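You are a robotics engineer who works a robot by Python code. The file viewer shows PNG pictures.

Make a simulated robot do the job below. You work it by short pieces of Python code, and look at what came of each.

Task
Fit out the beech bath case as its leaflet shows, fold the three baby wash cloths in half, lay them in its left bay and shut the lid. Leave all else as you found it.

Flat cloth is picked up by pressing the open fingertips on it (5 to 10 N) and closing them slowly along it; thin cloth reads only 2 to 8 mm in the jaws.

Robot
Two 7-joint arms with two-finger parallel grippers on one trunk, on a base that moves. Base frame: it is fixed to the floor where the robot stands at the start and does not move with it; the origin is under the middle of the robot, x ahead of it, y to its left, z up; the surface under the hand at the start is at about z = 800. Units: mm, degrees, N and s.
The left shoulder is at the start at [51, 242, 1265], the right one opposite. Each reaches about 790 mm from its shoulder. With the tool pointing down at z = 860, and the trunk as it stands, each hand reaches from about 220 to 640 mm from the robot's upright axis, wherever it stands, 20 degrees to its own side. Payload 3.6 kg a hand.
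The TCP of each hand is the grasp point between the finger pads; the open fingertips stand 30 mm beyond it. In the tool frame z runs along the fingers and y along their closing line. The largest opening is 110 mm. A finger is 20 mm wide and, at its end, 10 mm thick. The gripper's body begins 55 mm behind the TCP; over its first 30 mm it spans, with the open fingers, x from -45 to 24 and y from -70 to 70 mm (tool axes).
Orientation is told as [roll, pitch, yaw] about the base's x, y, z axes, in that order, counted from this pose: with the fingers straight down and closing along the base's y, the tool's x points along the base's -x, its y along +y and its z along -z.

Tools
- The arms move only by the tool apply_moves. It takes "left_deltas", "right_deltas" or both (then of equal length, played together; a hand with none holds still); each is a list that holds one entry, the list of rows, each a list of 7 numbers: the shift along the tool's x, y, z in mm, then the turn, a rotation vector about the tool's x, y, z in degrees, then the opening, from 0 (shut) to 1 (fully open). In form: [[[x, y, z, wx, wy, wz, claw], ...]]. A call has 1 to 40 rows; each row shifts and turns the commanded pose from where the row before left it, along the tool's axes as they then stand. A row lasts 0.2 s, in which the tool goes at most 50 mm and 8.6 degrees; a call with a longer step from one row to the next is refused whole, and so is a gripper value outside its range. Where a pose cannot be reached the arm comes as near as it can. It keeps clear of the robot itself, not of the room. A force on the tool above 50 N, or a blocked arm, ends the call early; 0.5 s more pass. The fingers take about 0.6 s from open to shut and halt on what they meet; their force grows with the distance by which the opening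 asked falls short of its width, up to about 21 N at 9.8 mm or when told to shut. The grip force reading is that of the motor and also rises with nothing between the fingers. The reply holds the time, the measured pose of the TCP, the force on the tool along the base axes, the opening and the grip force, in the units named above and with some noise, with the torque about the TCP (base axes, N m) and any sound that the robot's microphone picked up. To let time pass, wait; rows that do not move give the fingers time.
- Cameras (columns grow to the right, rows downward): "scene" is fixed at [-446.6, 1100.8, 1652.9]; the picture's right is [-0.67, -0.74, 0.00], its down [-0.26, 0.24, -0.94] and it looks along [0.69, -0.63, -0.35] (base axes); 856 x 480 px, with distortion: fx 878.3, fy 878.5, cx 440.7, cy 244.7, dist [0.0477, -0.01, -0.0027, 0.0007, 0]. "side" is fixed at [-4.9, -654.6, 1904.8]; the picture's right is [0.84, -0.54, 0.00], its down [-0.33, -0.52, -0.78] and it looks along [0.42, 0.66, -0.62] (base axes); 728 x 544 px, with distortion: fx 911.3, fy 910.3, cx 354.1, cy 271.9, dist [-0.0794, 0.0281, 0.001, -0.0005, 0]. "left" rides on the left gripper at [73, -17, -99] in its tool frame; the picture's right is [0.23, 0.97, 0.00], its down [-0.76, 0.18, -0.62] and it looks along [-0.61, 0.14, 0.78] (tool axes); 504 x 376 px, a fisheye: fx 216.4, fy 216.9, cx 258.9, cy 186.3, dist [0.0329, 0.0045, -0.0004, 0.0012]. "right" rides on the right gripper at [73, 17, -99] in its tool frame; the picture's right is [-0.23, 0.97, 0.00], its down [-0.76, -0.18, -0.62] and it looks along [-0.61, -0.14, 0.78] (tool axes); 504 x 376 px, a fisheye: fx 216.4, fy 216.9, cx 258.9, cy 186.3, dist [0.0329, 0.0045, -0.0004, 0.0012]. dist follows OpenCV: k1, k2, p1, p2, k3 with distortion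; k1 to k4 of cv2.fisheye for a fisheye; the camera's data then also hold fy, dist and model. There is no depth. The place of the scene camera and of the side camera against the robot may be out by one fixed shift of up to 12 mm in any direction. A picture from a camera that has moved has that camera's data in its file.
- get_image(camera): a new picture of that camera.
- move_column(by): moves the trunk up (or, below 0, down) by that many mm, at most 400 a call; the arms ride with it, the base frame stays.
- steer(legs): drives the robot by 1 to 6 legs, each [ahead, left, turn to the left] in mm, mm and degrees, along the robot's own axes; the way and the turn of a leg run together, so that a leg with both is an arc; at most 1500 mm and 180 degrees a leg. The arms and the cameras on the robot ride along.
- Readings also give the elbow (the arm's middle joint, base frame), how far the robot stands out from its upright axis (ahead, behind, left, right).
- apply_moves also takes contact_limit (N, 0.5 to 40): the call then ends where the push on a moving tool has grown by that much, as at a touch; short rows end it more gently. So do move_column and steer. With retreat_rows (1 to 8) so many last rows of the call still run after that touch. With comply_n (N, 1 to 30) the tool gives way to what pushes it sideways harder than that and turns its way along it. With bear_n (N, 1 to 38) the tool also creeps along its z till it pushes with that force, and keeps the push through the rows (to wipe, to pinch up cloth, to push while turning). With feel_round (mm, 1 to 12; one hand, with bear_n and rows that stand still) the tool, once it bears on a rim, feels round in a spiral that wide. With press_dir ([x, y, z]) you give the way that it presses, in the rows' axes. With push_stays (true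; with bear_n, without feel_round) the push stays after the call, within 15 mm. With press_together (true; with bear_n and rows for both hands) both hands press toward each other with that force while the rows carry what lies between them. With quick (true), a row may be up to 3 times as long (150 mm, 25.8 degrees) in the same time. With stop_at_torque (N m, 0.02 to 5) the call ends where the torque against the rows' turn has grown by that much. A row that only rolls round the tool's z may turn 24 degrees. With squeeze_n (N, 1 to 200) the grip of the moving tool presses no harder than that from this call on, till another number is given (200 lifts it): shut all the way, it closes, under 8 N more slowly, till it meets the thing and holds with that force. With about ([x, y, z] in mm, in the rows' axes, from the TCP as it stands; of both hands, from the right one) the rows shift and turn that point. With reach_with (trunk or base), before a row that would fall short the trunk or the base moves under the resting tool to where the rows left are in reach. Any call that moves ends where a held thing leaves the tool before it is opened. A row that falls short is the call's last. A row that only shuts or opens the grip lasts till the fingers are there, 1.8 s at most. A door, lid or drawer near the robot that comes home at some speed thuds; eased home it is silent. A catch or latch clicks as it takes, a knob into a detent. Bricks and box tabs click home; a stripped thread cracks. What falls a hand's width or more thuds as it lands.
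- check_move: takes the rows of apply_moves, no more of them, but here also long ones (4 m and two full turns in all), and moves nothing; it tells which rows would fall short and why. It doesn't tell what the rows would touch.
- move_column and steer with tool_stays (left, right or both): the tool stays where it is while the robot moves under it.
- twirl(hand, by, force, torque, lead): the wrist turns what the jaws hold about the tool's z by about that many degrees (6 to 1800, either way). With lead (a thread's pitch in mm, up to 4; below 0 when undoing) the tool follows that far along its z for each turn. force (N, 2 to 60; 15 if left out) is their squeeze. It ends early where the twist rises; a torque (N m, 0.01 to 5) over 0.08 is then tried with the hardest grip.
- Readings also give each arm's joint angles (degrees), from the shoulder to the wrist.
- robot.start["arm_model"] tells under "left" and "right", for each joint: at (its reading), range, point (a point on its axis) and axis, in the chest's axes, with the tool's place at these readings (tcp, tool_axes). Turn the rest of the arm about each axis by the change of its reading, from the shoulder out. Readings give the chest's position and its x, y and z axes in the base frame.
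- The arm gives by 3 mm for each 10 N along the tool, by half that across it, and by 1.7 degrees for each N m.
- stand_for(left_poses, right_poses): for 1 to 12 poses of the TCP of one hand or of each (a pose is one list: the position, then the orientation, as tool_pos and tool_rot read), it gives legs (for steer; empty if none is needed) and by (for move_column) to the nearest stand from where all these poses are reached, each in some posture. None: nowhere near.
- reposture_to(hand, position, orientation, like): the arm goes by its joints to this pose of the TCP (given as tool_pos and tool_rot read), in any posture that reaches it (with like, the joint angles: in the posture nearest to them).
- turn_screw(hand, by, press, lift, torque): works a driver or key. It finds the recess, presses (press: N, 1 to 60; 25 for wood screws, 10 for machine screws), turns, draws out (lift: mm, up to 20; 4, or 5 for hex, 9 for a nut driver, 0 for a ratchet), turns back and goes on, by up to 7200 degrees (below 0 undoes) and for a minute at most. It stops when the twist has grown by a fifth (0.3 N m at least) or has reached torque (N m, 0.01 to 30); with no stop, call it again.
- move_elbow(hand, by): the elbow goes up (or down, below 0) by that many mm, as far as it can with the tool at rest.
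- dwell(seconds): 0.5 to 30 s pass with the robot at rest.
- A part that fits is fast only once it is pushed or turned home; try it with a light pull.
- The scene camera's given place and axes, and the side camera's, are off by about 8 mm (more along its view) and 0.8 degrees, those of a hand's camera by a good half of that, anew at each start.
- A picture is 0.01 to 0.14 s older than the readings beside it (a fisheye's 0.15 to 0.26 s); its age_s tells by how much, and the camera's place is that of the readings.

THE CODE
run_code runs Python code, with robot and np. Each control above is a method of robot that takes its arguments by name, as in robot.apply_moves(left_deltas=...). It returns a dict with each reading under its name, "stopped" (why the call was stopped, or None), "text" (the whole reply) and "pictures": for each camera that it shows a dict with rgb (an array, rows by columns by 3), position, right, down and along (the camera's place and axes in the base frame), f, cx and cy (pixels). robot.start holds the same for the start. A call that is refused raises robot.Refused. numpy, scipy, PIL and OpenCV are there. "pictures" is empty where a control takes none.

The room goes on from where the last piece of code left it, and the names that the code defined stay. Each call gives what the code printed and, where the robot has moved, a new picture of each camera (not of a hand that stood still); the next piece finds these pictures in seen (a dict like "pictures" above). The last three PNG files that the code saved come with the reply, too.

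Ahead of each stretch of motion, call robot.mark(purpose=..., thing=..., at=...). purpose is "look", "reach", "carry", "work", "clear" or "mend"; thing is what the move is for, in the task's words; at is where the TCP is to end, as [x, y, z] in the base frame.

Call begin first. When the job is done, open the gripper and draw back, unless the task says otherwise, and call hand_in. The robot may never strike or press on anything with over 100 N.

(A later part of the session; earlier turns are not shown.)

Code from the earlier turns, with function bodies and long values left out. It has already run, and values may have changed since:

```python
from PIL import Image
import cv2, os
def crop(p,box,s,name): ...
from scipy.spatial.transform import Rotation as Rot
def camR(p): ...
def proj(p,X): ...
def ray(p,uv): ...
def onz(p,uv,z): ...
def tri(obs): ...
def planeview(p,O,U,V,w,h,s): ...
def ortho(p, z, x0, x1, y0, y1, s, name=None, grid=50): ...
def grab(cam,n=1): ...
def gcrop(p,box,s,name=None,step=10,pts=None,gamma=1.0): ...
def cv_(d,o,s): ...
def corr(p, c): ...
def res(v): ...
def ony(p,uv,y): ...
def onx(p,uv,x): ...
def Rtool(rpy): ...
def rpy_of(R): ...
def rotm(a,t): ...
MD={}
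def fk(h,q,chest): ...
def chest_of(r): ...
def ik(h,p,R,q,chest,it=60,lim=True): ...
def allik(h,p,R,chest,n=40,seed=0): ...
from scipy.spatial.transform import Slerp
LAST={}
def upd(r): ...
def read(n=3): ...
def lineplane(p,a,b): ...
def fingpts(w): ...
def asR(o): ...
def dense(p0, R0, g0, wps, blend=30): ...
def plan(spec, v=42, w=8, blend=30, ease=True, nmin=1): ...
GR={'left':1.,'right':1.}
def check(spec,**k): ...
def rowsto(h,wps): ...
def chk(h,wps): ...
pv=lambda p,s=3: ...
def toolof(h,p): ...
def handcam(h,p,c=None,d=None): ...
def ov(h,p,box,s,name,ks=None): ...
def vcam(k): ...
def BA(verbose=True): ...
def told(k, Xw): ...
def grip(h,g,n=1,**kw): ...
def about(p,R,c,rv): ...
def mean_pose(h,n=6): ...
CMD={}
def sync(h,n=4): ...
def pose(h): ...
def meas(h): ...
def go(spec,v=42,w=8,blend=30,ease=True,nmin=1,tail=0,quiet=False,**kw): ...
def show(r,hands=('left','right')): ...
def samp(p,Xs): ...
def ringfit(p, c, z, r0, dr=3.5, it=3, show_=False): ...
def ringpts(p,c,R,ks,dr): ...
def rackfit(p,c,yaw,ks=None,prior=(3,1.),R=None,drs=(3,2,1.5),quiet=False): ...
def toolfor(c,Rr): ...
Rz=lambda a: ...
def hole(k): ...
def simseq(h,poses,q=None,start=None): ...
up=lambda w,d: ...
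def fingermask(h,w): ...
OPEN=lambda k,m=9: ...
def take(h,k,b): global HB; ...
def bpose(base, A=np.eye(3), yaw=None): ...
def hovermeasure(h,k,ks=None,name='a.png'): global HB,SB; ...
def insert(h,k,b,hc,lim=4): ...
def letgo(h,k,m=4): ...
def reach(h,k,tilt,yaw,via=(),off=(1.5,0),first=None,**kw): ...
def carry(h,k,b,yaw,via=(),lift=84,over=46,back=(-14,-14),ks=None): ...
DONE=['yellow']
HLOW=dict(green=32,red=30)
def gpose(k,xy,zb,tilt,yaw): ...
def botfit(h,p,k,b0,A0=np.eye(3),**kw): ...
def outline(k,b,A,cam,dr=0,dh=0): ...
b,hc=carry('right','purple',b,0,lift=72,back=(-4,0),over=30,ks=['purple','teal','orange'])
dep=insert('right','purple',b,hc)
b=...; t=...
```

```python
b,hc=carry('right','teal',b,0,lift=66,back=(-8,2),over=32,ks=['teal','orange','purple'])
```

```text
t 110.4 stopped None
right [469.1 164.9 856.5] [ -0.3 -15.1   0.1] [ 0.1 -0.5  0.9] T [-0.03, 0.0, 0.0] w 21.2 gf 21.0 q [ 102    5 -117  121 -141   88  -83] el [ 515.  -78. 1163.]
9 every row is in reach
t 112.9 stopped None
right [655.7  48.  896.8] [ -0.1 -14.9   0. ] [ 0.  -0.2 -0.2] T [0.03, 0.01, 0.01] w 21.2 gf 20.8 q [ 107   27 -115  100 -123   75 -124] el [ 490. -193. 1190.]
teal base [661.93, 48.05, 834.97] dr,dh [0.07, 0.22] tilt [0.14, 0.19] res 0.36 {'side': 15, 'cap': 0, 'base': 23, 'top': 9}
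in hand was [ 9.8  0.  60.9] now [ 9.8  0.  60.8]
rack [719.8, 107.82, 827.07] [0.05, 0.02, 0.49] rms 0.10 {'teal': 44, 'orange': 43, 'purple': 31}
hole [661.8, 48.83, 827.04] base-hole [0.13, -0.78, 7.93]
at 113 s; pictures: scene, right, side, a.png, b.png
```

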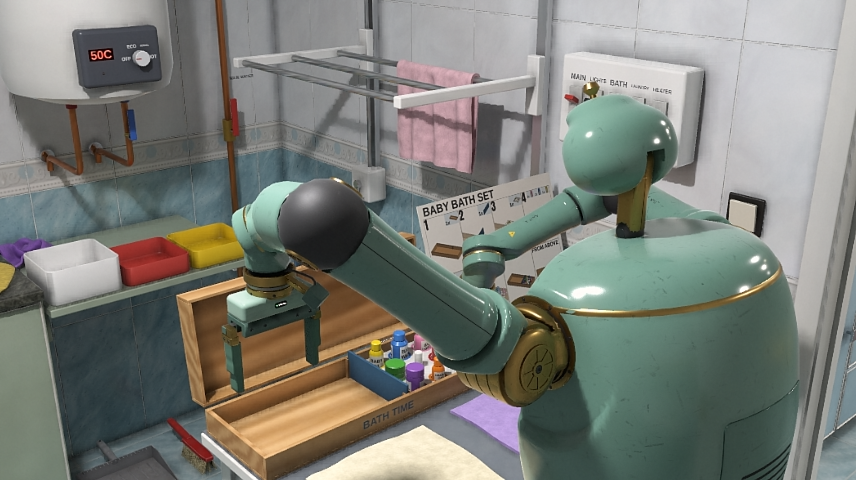

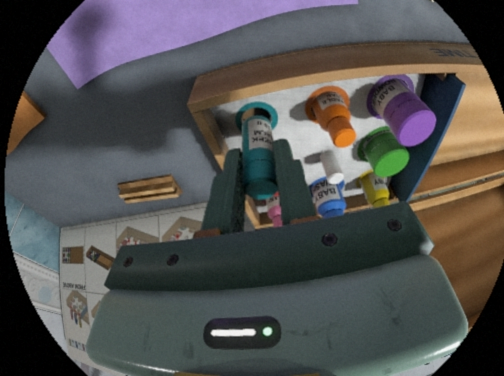

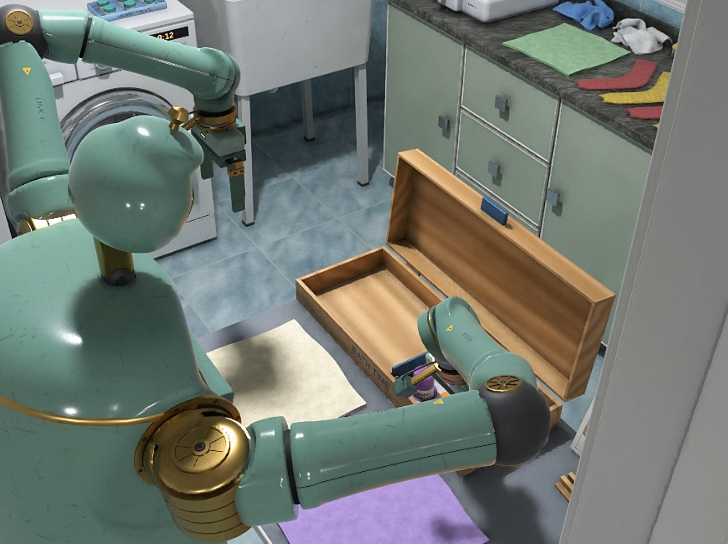

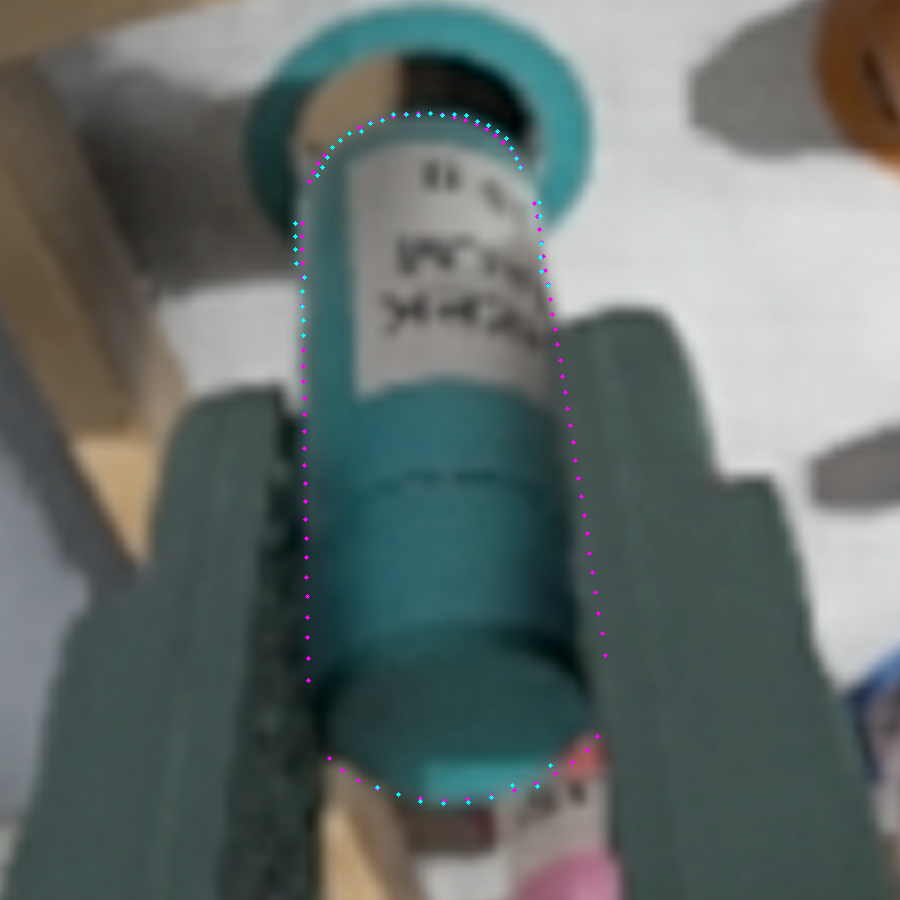

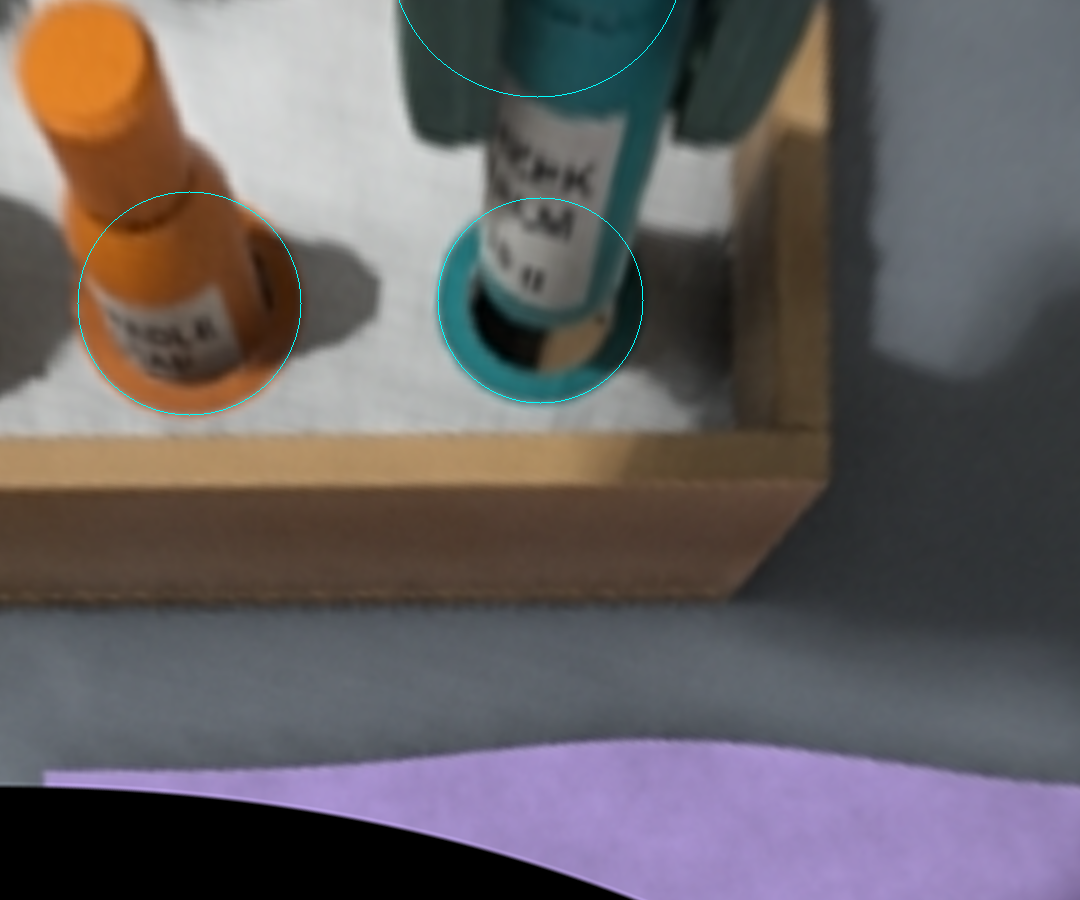

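```python
dep=insert('right','teal',b,hc)
if dep>21:
    DONE.append('teal');t,R=letgo('right','teal',4)
```

```text
t 115.3 stopped stopped in row 9 (right hand): the force on the tool changed by as much as was asked; the commanded pose now lies on the row's line, as far along as the tool got
right [656.8  49.3 863.7] [ -0.1 -14.9  -0.5] [ 0.1 -0.2 -0.3] T [0.02, 0.0, 0.02] w 21.2 gf 21.0 q [ 103   25 -116   97 -126   72 -121] el [ 494. -187. 1169.]
base now [663.   49.2 802.4] depth under plate 24.7
t 115.9 stopped None
right [656.5  48.6 863.4] [ -0.1 -14.9  -0.5] [0. 0. 0.] T [0.0, 0.0, 0.0] w 30.1 gf 0.0 q [ 103   26 -116   97 -126   72 -121] el [ 494. -187. 1169.]
at 116 s; pictures: scene, right, side
```

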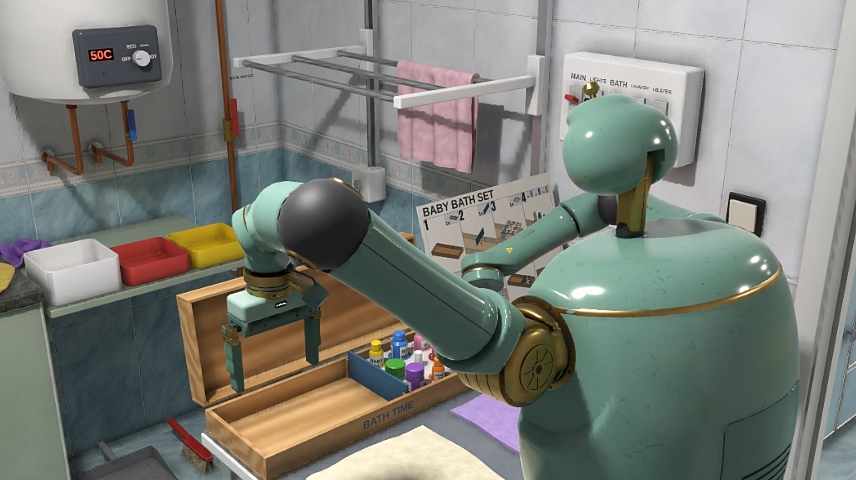

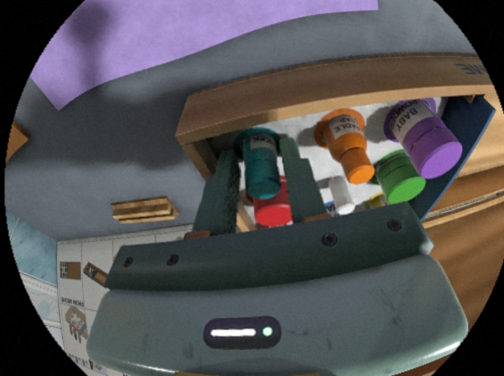

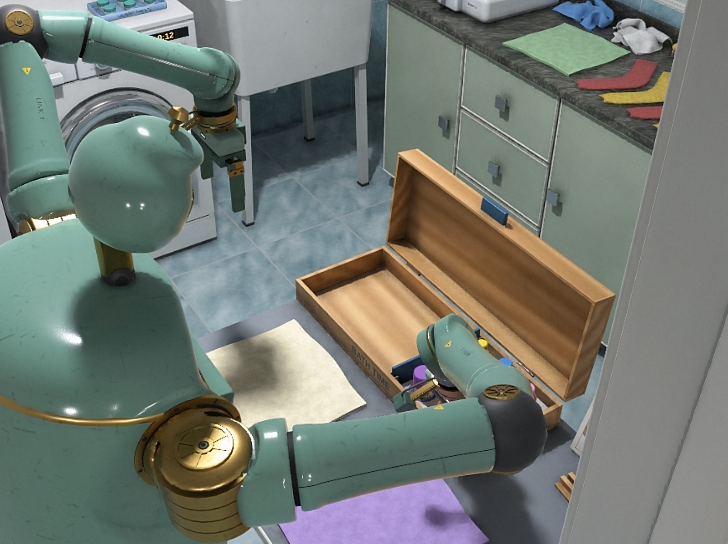

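```python
def clothmask(im,k):
    hsv=cv2.cvtColor(im,cv2.COLOR_RGB2HSV).astype(int);H,S,Vv=hsv[...,0],hsv[...,1],hsv[...,2]
    return {'purple':(H>120)&(H<150)&(S>45)&(Vv>70),'orange':(H>7)&(H<22)&(S>110)&(Vv>50),'cream':(H>15)&(H<45)&(S<70)&(Vv>200)}[k]
for k,vn,y0,y1 in[('purple','l0',-130,165),('cream','l0',195,490),('orange','r0',-450,-160)]:
    im=ortho(vcam(vn),800.7,310,605,y0,y1,2,None,grid=0);m=clothmask(im,k)
    out=[]
    for y in np.linspace(y0+40,y1-40,7):
        col=np.where(m[:,int((y1-y)*2)])[0];out.append((round(y),605-col.max()/2,605-col.min()/2,605-(col.max()+col.min())/4))
    row=np.where(m[int((605-459)*2)])[0]
    print(k,out,'sides at mid',y1-row.min()/2,y1-row.max()/2)
ps=vcam('side0');o=ps['position']
for uv in[(172,430),(186,520),(201,455),(211,525)]:
    d=ray(ps,uv);print(uv,[round(o[0]+d[0]/d[1]*(y-o[1])) for y in(440,460,480,500)])
sync('left')
RV=Rtool([0,0,-90])
print('right',simseq('right',[([646,49,925],[0,-15,0]),([480,-62,890],RV),([459,-70,829],RV),([470,-70,985],RV)]))
print('left',simseq('left',[([500,480,1040],[0,0,-20]),([465,125,900],RV),([459,110,829],RV),([470,110,985],RV)]))
print(robot.check_move(right_deltas=[rowsto('right',[([646,49,925],[0,-15,0]),([480,-62,890],RV),([459,-70,829],RV),([480,-70,985],RV)])],left_deltas=[rowsto('left',[([500,480,1040],[0,0,-20]),([465,125,900],RV),([459,110,829],RV),([480,110,985],RV)])])['text'])
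```

```text
purple [(-90, np.float64(331.5), np.float64(585.5), np.float64(458.5)), (-54, np.float64(336.5), np.float64(586.5), np.float64(461.5)), (-18, np.float64(338.5), np.float64(592.0), np.float64(465.25)), (18, np.float64(337.5), np.float64(595.0), np.float64(466.25)), (53, np.float64(339.0), np.float64(592.5), np.float64(465.75)), (89, np.float64(339.5), np.float64(589.0), np.float64(464.25)), (125, np.float64(336.0), np.float64(605.0), np.float64(470.5))] sides at mid 145.5 -115.0
cream [(235, np.float64(332.5), np.float64(581.5), np.float64(457.0)), (271, np.float64(337.5), np.float64(583.0), np.float64(460.25)), (307, np.float64(338.0), np.float64(589.0), np.float64(463.5)), (342, np.float64(337.5), np.float64(590.5), np.float64(464.0)), (378, np.float64(339.5), np.float64(589.5), np.float64(464.5)), (414, np.float64(340.0), np.float64(586.0), np.float64(463.0)), (450, np.float64(335.0), np.float64(584.5), np.float64(459.75))] sides at mid 461.5 207.5
orange [(-410, np.float64(335.5), np.float64(584.0), np.float64(459.75)), (-375, np.float64(340.5), np.float64(584.5), np.float64(462.5)), (-340, np.float64(342.0), np.float64(590.0), np.float64(466.0)), (-305, np.float64(341.5), np.float64(588.5), np.float64(465.0)), (-270, np.float64(342.5), np.float64(592.0), np.float64(467.25)), (-235, np.float64(343.5), np.float64(588.5), np.float64(466.0)), (-200, np.float64(341.5), np.float64(587.5), np.float64(464.5))] sides at mid -176.5 -430.0
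(172, 430) [317, 323, 329, 335]
(186, 520) [312, 318, 324, 330]
(201, 455) [363, 370, 377, 383]
(211, 525) [361, 368, 374, 381]
right [(array([ 111,   28, -114,  103, -122,   77, -124]), array([ 485., -199., 1208.]), np.float64(0.0), 31), (array([ 100,   58, -109,  133, -130,   91,  -40]), array([ 389., -326., 1155.]), np.float64(0.0), 11), (array([  91,   58, -114,  132, -140,   84,  -35]), array([ 382., -328., 1125.]), np.float64(0.1), 11), (array([ 113,   62, -102,  138, -118,  103,  -47]), array([ 367., -340., 1198.]), np.float64(0.0), 5)]
left [(array([ -7, 133,  13, 128, 139, -70,  41]), array([ 292.,  631., 1363.]), np.float64(0.1), 14), (array([-65, 146,  71, 121, 110, -81,  47]), array([ 468.,  558., 1227.]), np.float64(208.8), 1), (array([-65, 146,  63, 120,  97, -74,  51]), array([ 468.,  560., 1224.]), np.float64(265.6), 1), (array([-65, 146,  82, 118, 125, -93,  48]), array([ 468.,  557., 1233.]), np.float64(257.4), 1)]
left hand would fall short: row 2, 3, 4 (row 2: joint 1, 2 at its end (1 is at the shoulder); short by 162.0 mm and 29.0 degrees; another posture of the arm reaches the last pose; with reach_with the robot looks for a place from which the rows are in reach)
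at 116 s; pictures: scene, side
```

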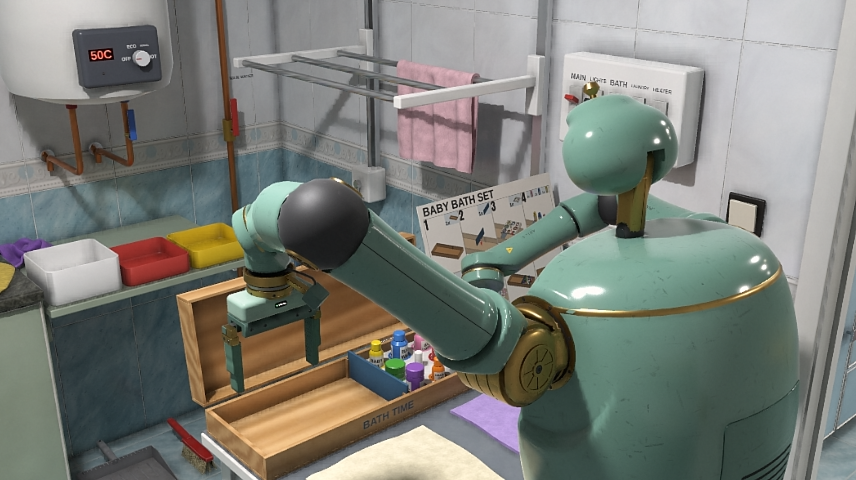

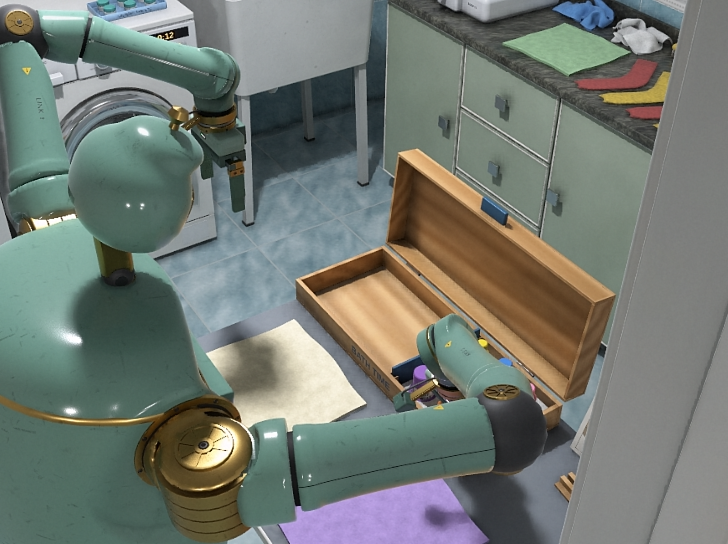

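```python
ch=chest_of(LAST);q0=np.array(LAST['left_joint angles'],float)
tgt=np.array([470,135,950.])
sols=allik('left',tgt,RV,ch,n=150)
sols=[(q,e) for q,e in sols if q[1]<90]
def jpath(qa,qb):
    Pp=[];El=[];Tz=[]
    for t in np.linspace(0,1,21):
        p,R,pts,_=fk('left',qa+(qb-qa)*t,ch);Pp.append(p);El.append(pts[3]);Tz.append(R[:,2])
    Pp=np.array(Pp);d=Pp[-1]-Pp[0];u=np.clip((Pp-Pp[0])@d/(d@d),0,1)
    return Pp,np.array(El),np.linalg.norm(Pp-Pp[0]-u[:,None]*d,axis=1).max()
seen_=set()
for q,e in sorted(sols,key=lambda a:(a[0][5]>0,a[1][2])):
    key=(q[5]>0,round(e[2]/25))
    if key in seen_: continue
    seen_.add(key);Pp,El,dev=jpath(q0,q)
    print(q.round(),e.round(),'dev %.0f'%dev,'min z %.0f max x %.0f'%(Pp[:,2].min(),Pp[:,0].max()))
```

```text
[  69.    3.  -68.  112.  140. -163.   81.] [ 477.  396. 1016.] dev 146 min z 895 max x 506
[  75.    5.  -73.  112.  130. -146.   68.] [ 490.  407. 1042.] dev 137 min z 902 max x 506
[  96.    8.  -91.  112.  121. -109.   49.] [ 514.  421. 1144.] dev 108 min z 937 max x 523
[ 109.    6. -103.  112.  121.  -91.   41.] [ 511.  413. 1208.] dev 93 min z 950 max x 537
[ 116.    4. -109.  112.  122.  -80.   36.] [ 504.  403. 1245.] dev 84 min z 950 max x 544
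[ 122.    2. -114.  112.  124.  -73.   32.] [ 496.  392. 1270.] dev 78 min z 950 max x 548
[ 145.  -13. -133.  112.  146.  -41.    3.] [ 425.  315. 1363.] dev 114 min z 950 max x 558
[  77.    6.  -74.  112. -163.  142.  135.] [ 493.  409. 1049.] dev 171 min z 943 max x 673
[  81.    7.  -78.  112. -154.  134.  142.] [ 500.  414. 1069.] dev 174 min z 947 max x 675
[  93.    8.  -89.  112. -133.  113.  157.] [ 512.  421. 1130.] dev 185 min z 950 max x 681
[ 111.    6. -104.  112. -110.   88.  169.] [ 510.  411. 1218.] dev 209 min z 950 max x 693
[ 119.    3. -111.  112. -100.   77.  171.] [ 500.  398. 1257.] dev 221 min z 950 max x 700
[ 152.  -20. -138.  112.  -32.   34.  147.] [ 391.  280. 1378.] dev 254 min z 950 max x 701
at 116 s; pictures: none, as the robot has not moved
```

```python
Ry=lambda a:Rot.from_euler('y',a,degrees=True).as_matrix()
def chest_at(x,y,hd,dz=0):
    c,A=chest_of(LAST);x0,y0,h0=122.,165.5,-.1
    M=Rz(hd-h0);return np.array([x,y,0])+M@(c-[x0,y0,0])+[0,0,dz],M@A
def sim2(h,q,ch,poses,label=''):
    p,R,_,_=fk(h,q,ch);q=np.array(q,float)
    for a,b in poses:
        b=asR(b);a=np.array(a,float);sl=Slerp([0,1],Rot.from_matrix([R,b]));E=0;mg=999;ymin=999
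        for t in np.linspace(0,1,13)[1:]:
            q,e,pts=ik(h,p+(a-p)*t,sl(t).as_matrix(),q,ch);E=max(E,e);mg=min(mg,np.min(np.r_[q-MD[h]['rng'][:,0],MD[h]['rng'][:,1]-q]));ymin=min(ymin,pts[3][1])
        p,R=a,b;print('  ',label,h,a,q.round().astype(int),'el',pts[3].round(),'err %.1f margin %d ymin %d'%(E,mg,ymin))
    return q
qL=np.array([109,6,-103,112,121,-91,41.]);qR=np.array([100,58,-109,133,-130,91,-40.])
ch=chest_of(LAST)
qL1=sim2('left',qL,ch,[([461,110,829],RV),([490,110,975],RV)],'purple')
qR1=sim2('right',qR,ch,[([461,-70,829],RV),([490,-70,975],RV)],'purple')
cb=chest_at(105,345,0)
for h,q,y,yc in(('left',qL1,450,427),('right',qR1,270,247)):
    q=sim2(h,q,cb,[([600,y,990],Ry(-8)@RV),([795,y,945],Ry(-15)@RV),([690,y,838],Ry(-30)@RV),([660,y,930],Ry(-25)@RV),([461,yc,829],RV)],'bay')
    co=chest_at(30,50,-25)
    sim2(h,q,co,[([464,-210 if h=='left' else -390,900],RV),([464,-210 if h=='left' else -390,829],RV),([464,-210 if h=='left' else -390,975],RV)],'orange')
```

```text
purple left [461. 110. 829.] [  93    0 -111  103  103  -84   41] el [ 510.  378. 1118.] err 0.2 margin 22 ymin 377
   purple left [490. 110. 975.] [ 111    3 -100  104  127  -94   38] el [ 509.  394. 1219.] err 0.0 margin 22 ymin 379
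   purple right [461. -70. 829.] [  91   58 -114  132 -139   84  -35] el [ 383. -328. 1125.] err 0.1 margin 10 ymin -327
   purple right [490. -70. 975.] [ 112   61 -104  134 -119  101  -49] el [ 376. -334. 1195.] err 0.0 margin 8 ymin -334
   bay left [600. 450. 990.] [109  30 -99 105 119 -98  15] el [ 466.  717. 1205.] err 0.0 margin 28 ymin 587
   bay left [795. 450. 945.] [ 97   7 -91  43 106 -89 -26] el [ 497.  597. 1146.] err 0.1 margin 30 ymin 596
   bay left [690. 450. 838.] [  88   25 -104   91   68  -75   12] el [ 471.  693. 1099.] err 0.0 margin 33 ymin 613
   bay left [660. 450. 930.] [ 100   29 -101  102   88  -87   15] el [ 471.  712. 1159.] err 0.1 margin 41 ymin 695
   bay left [461. 427. 829.] [  91   27 -110  120   96  -88   33] el [ 470.  702. 1108.] err 0.0 margin 23 ymin 702
   orange left [ 464. -210.  900.] [  97   -1 -101   71  120  -94   36] el [ 471.   74. 1146.] err 0.0 margin 22 ymin 74
   orange left [ 464. -210.  829.] [  89   -3 -104   66  111  -88   31] el [ 461.   68. 1101.] err 0.1 margin 20 ymin 67
   orange left [ 464. -210.  975.] [ 106    0  -98   73  129 -101   39] el [ 473.   78. 1192.] err 0.2 margin 20 ymin 69
   bay right [600. 270. 990.] [ 109   25  -99  102 -120   98  -43] el [ 476.   -1. 1207.] err 0.0 margin 12 ymin -143
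   bay right [795. 270. 945.] [  99    1 -100   38 -117   85  -77] el [ 496.  125. 1156.] err 0.1 margin 24 ymin 3
   bay right [690. 270. 838.] [  91   19 -109   88 -150   73  -25] el [ 483.   26. 1111.] err 0.0 margin 13 ymin 26
   bay right [660. 270. 930.] [ 103   23 -105   99 -139   84  -31] el [ 482.    7. 1173.] err 0.1 margin 14 ymin 6
   bay right [461. 247. 829.] [  91   30 -110  122 -136   88  -20] el [ 463.  -28. 1109.] err 0.0 margin 22 ymin -28
   orange right [ 464. -390.  900.] [ 103   32 -110   77 -108   87  -97] el [ 193. -449. 1171.] err 0.0 margin 24 ymin -461
   orange right [ 464. -390.  829.] [  95   30 -111   71 -109   79  -96] el [ 201. -440. 1130.] err 0.1 margin 36 ymin -448
   orange right [ 464. -390.  975.] [ 112   33 -110   79 -106   95 -101] el [ 185. -450. 1213.] err 0.2 margin 36 ymin -450
at 116 s; pictures: none, as the robot has not moved
```

```python
t,R=sync('right')
robot.mark(purpose='reach',thing='purple wash cloth',at=[461.5,-74,831])
spec={'right':[(t+[-10,0,58],None,GR['right']),([560,-25,925],[0,-7,-45],.45),([463,-72,900],RV,.55)]}
check(spec,blend=[28,80])
r=go(spec,v=[30,45,42],blend=[28,80])
robot.mark(purpose='reach',thing='purple wash cloth',at=[462,106,831])
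ql,e,_=ik('left',np.array([468,122,935.]),RV,qL,chest_of(LAST));print(ql.round(),e)
r=upd(robot.reposture_to(hand='left',position=[468,122,935],orientation=[0,0,-90],like=[float(x) for x in ql]));show(r)
print(r['chest position'])
```

```text
14 rows: every row is in reach
  model right end q [ 102.   61. -111.  138. -130.   92.  -40.] elbow [ 373. -338. 1162.] max err 0.2
t 119.3 stopped None
right [462.4 -71.4 900.3] [  0.    0.4 -90. ] [ 0.5 -0.1 -0.3] T [0.02, 0.08, 0.0] w 59.3 gf 0.1 q [ 102   62 -110  138 -130   92  -40] el [ 372. -339. 1161.]
[ 107.    4. -103.  110.  119.  -90.   42.] 0.0019434714248408327
t 123.3 stopped None
left [467.9 121.7 934.4] [ -0.1   0.2 -89.9] [ 0.  -0.1  0.4] T [0.01, 0.02, 0.0] w 109.9 gf 0.1 q [ 108    3 -104  110  119  -89   42] el [ 513.  397. 1199.]
right [462.4 -71.5 899.7] [ -0.1   0.2 -90.4] [ 0.4 -0.2 -0.4] T [0.02, 0.07, 0.01] w 59.3 gf 0.0 q [ 102   62 -110  138 -130   92  -40] el [ 373. -338. 1161.]
[181.8, 165.2, 1166.5]
at 123 s; pictures: scene, right, left, side
```

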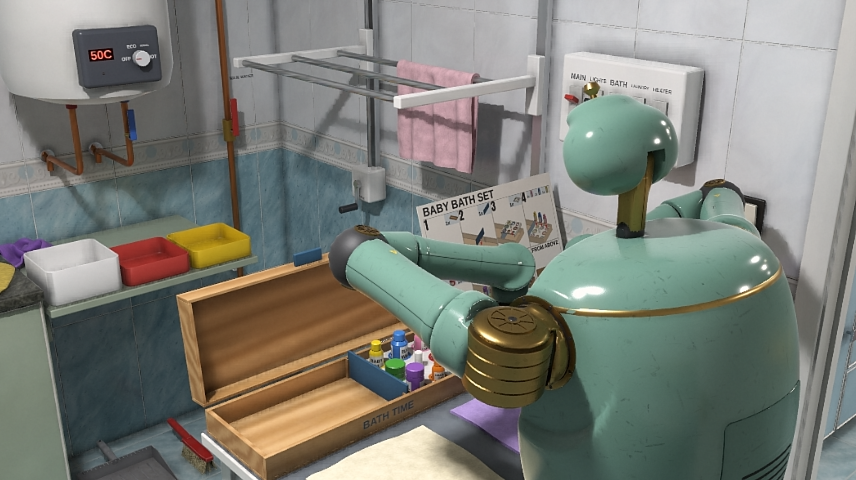

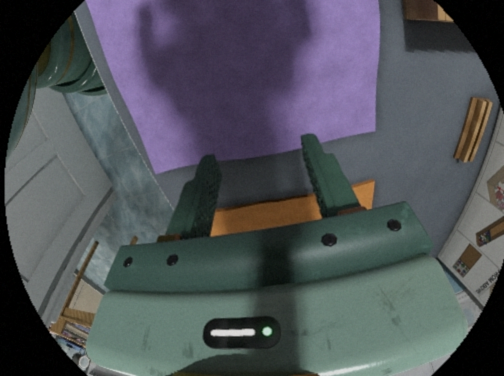

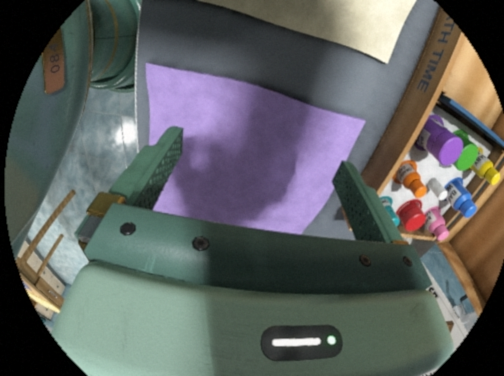

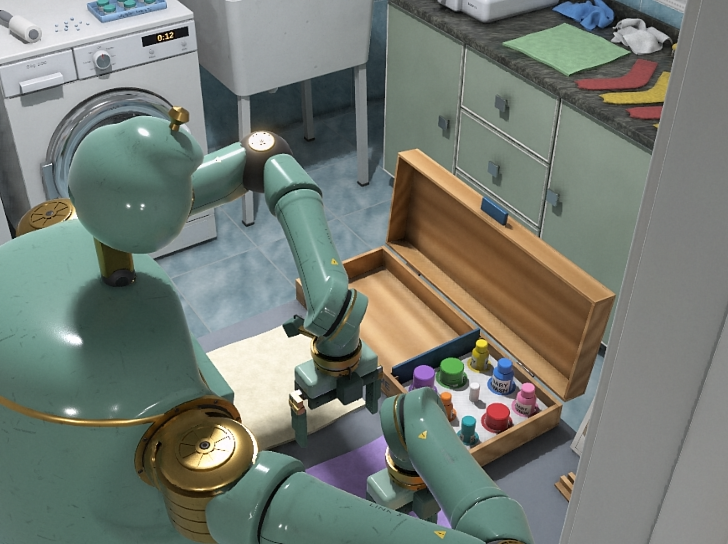

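```python
C1={h:grab(h,4) for h in('left','right')}
for h in C1: CMD[h]=toolof(h,C1[h])
a=ortho(handcam('left',C1['left']),800.7,290,640,-40,240,2.6,None,grid=20);b_=ortho(handcam('right',C1['right']),800.7,290,640,-200,60,2.6,None,grid=20)
Image.fromarray(np.hstack([a,b_])).save('a.png')
gcrop(C1['left'],(20,0,180,160),6,'b.png',gamma=.7)
ql_=handcam('left',C1['left']);qr_=handcam('right',C1['right'])
print(ql_['position'],qr_['position'])
for uv in[(138,30),(136,70),(118,89)]:
    print(uv,[onz(ql_,uv,z).round() for z in(100,200,300,500)])
```

```text
[ 447.3  191.3 1030. ] [479.4   2.5 997.6]
(138, 30) [array([-54., 169., 100.]), array([  0., 171., 200.]), array([ 54., 174., 300.]), array([162., 179., 500.])]
(136, 70) [array([-53.,  -9., 100.]), array([  1.,  13., 200.]), array([ 55.,  34., 300.]), array([162.,  77., 500.])]
(118, 89) [array([-151., -105.,  100.]), array([-87., -73., 200.]), array([-23., -42., 300.]), array([106.,  22., 500.])]
at 123 s; pictures: a.png, b.png
```

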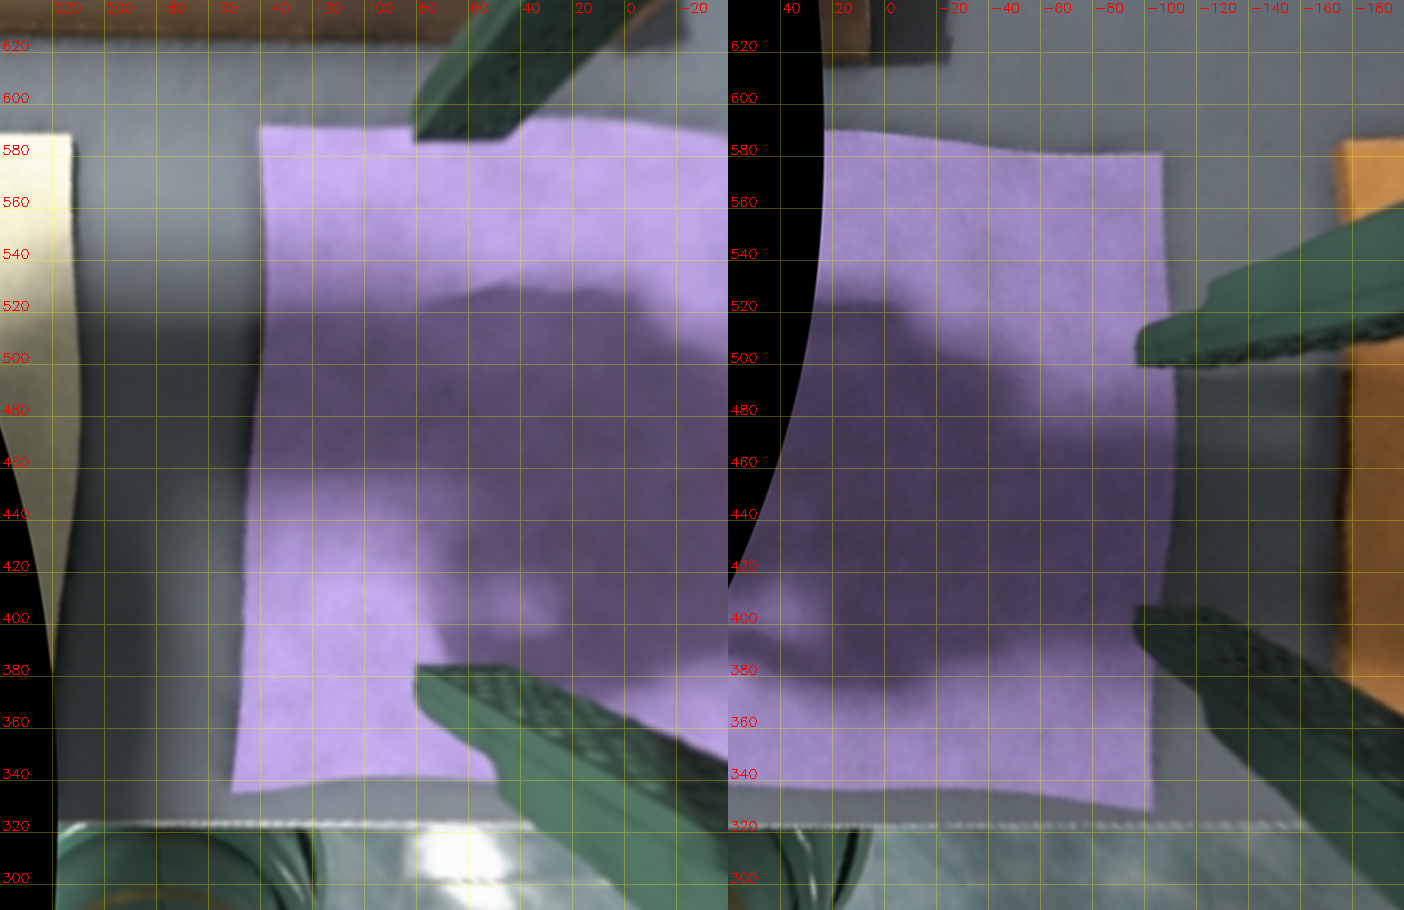

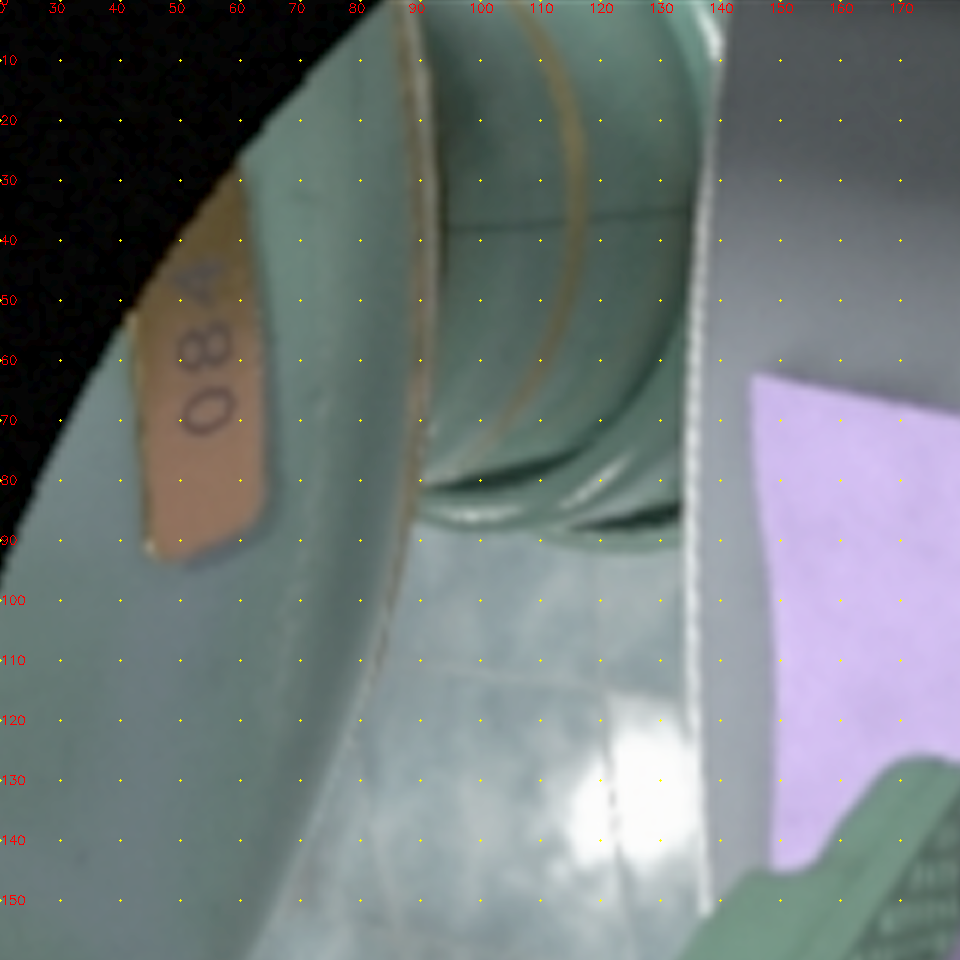

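```python
def pinch(g0,n=10,bear=7,pre=4):
    rows=[[0,0,0,0,0,0,g0]]*pre+[[0,0,0,0,0,0,float(g0*(1-(i+1)/n))] for i in range(n)]+[[0,0,0,0,0,0,0.]]*2
    r=upd(robot.apply_moves(left_deltas=[rows],right_deltas=[rows],bear_n=bear));show(r)
    for h in('left','right'): GR[h]=0.;CMD[h]=meas(h)
    return r
r=go({'left':[([464.5,108,838.5],RV,.55)],'right':[([458,-75,835],RV,.55)]},v=26)
robot.mark(purpose='work',thing='purple wash cloth',at=[461,16,830])
r=pinch(.55)
C2={h:grab(h,3) for h in('left','right')}
Image.fromarray(np.vstack([gcrop(C2[h],(40,0,464,240),3,step=0,gamma=.75) for h in C2])).save('a.png')
```

```text
t 124.7 stopped None
left [465.2 108.6 838. ] [  0.2  -0.1 -90.1] [ 0.3 -0.3  0.3] T [0.03, 0.07, 0.0] w 60.0 gf 0.1 q [  95    0 -111  103  104  -84   40] el [ 511.  377. 1129.]
right [457.8 -74.4 835.5] [  0.2  -0.1 -89.9] [0.2 0.  0.1] T [-0.01, 0.04, 0.0] w 59.3 gf 0.0 q [  93   60 -114  134 -139   85  -36] el [ 378. -332. 1130.]
t 133.2 stopped None
left [464.1 108.6 835.9] [  0.   -0.2 -90.2] [-1.3 -0.7  5.7] T [-0.03, 0.09, 0.0] w 8.5 gf 3.2 q [  95    0 -111  103  104  -83   40] el [ 511.  377. 1127.]
right [457.7 -74.4 832.1] [  0.2   0.1 -90. ] [-0.6 -0.9  7.2] T [-0.03, 0.09, -0.02] w 7.6 gf 4.1 q [  92   60 -114  133 -139   84  -36] el [ 378. -332. 1127.]
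at 133 s; pictures: scene, right, left, side, a.png
```

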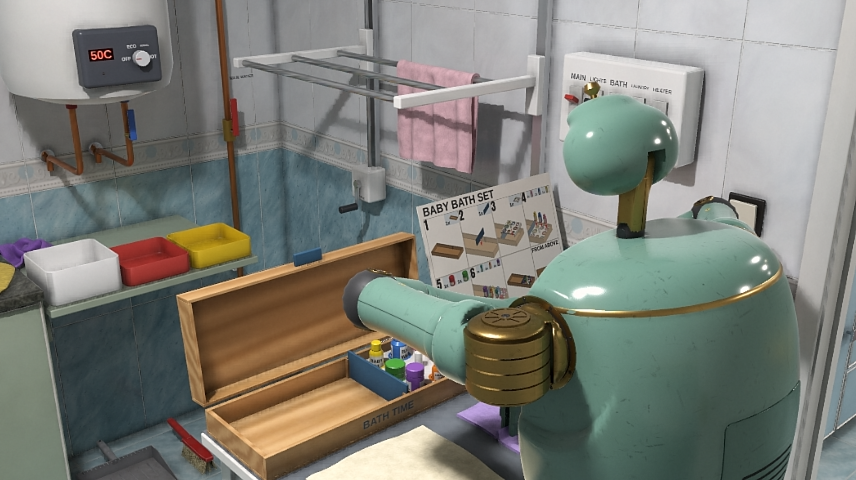

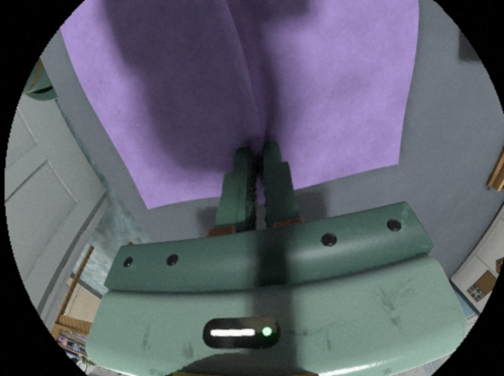

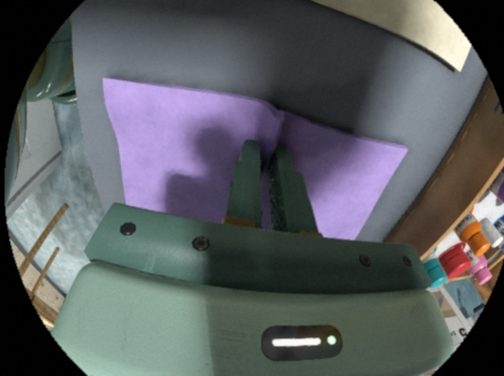

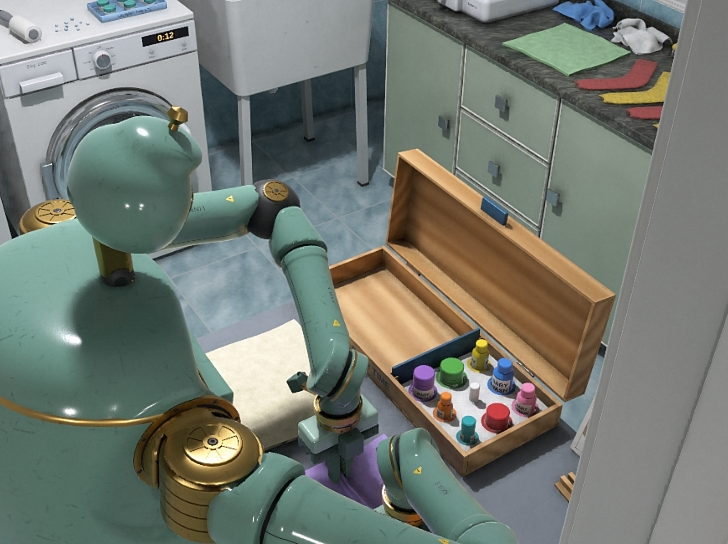

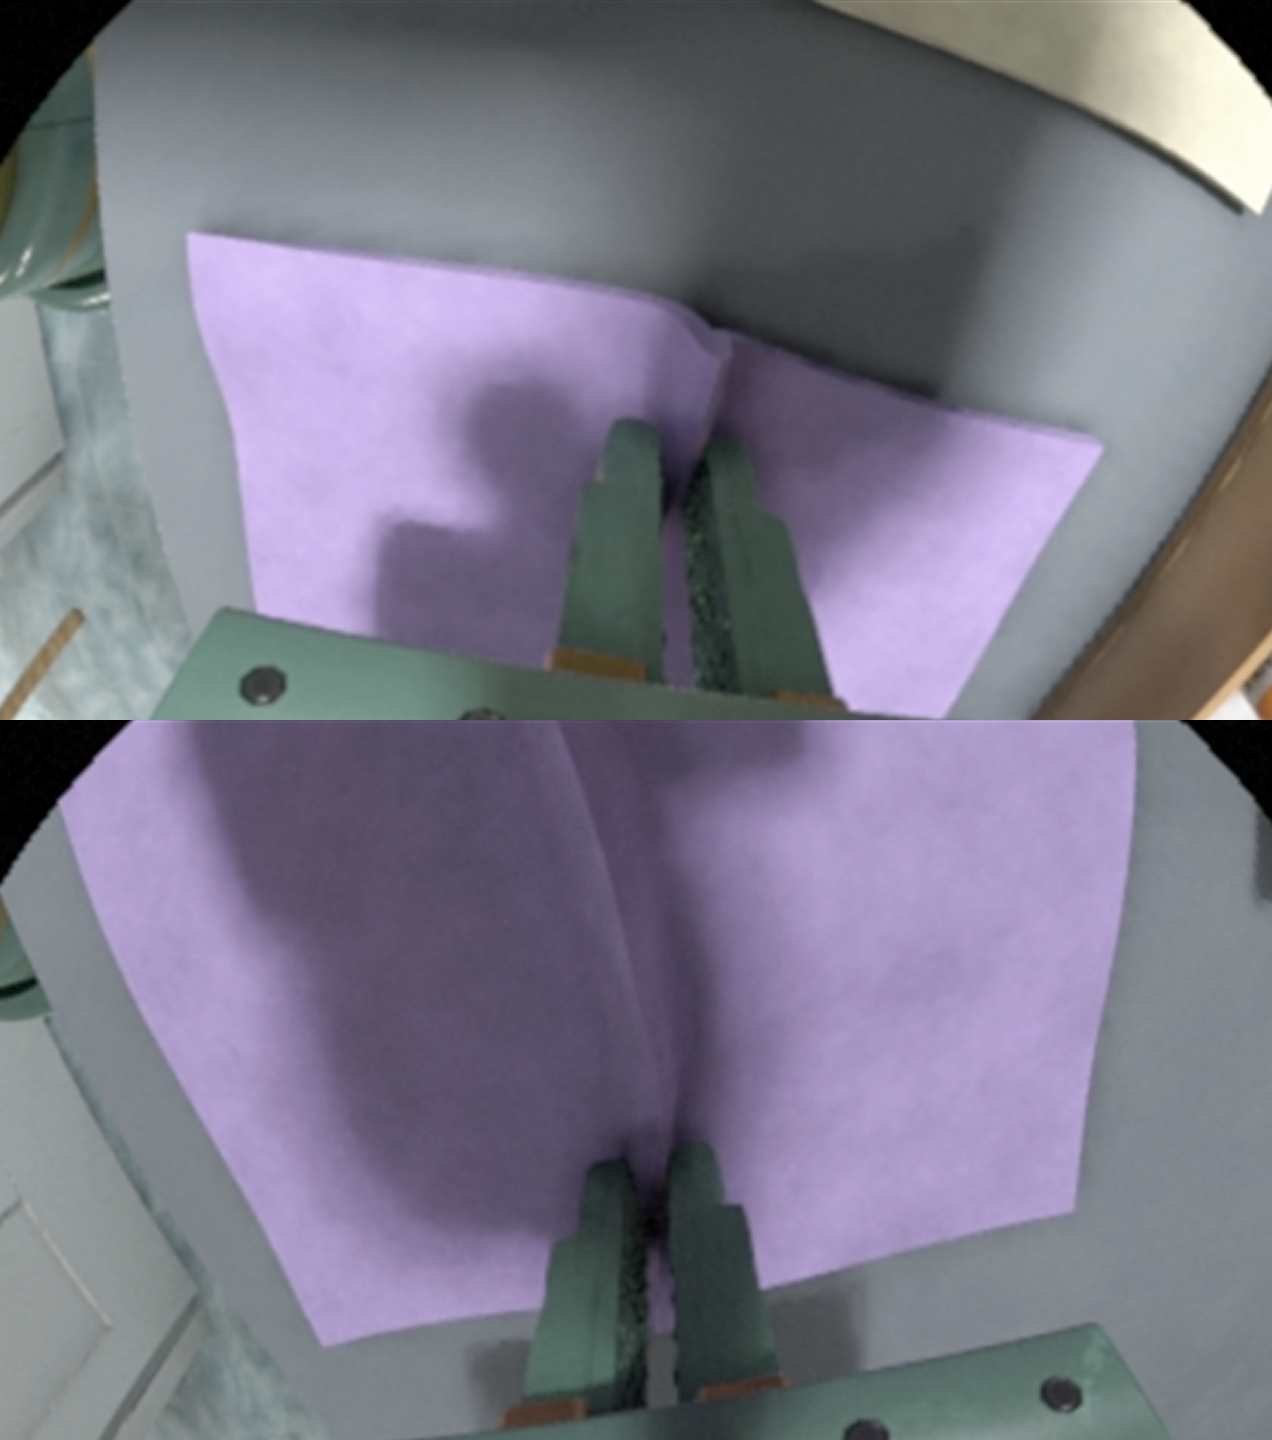

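```python
print(r['text'][-600:])
r=upd(robot.apply_moves(left_deltas=[[[0,0,0,0,0,0,0.]]*3],right_deltas=[[[0,0,0,0,0,0,0.]]*3]));show(r)
C2={h:grab(h,3) for h in('left','right')}
a=ortho(handcam('left',C2['left']),805.5,290,640,-40,240,2.6,None,grid=20);b_=ortho(handcam('right',C2['right']),801.5,290,640,-200,60,2.6,None,grid=20)
Image.fromarray(np.hstack([a,b_])).save('a.png')
```

```text
[-0.57, -0.98, 6.51]
right_wrist_torque: [-0.03, 0.09, -0.02]
right_grip_width: 7.6
right_grasp_force: 4.1
right_joint angles: [91.8, 59.7, -114.0, 133.2, -139.4, 84.2, -35.8]
right_elbow: [378.0, -331.9, 1127.0]
left joints allow a turn about the tool's z of: [220.0, -150.0]
right joints allow a turn about the tool's z of: [230.0, -150.0]
trunk travel left (down, up): [-280.0, 483.0]
robot x, y, heading: [122.5, 169.7, -0.1]
stands out: [450.0, 320.0, 300.0, 570.0]
chest position: [181.1, 165.4, 1166.5]
chest axes: [[0.9861, -0.0015, -0.1659], [0.0015, 1.0, 0.0001], [0.1659, -0.0003, 0.9861]]
t 133.8 stopped None
left [464.1 108.6 835.9] [  0.   -0.2 -90.2] [-1.3 -0.7  6. ] T [-0.02, 0.08, 0.0] w 8.5 gf 2.9 q [  95    0 -111  103  104  -83   40] el [ 511.  377. 1127.]
right [457.7 -74.4 832.1] [  0.2   0.1 -90. ] [-0.5 -1.1  6.6] T [-0.02, 0.08, -0.01] w 7.6 gf 4.5 q [  92   60 -114  133 -139   84  -36] el [ 378. -332. 1127.]
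at 134 s; pictures: scene, side, a.png
```

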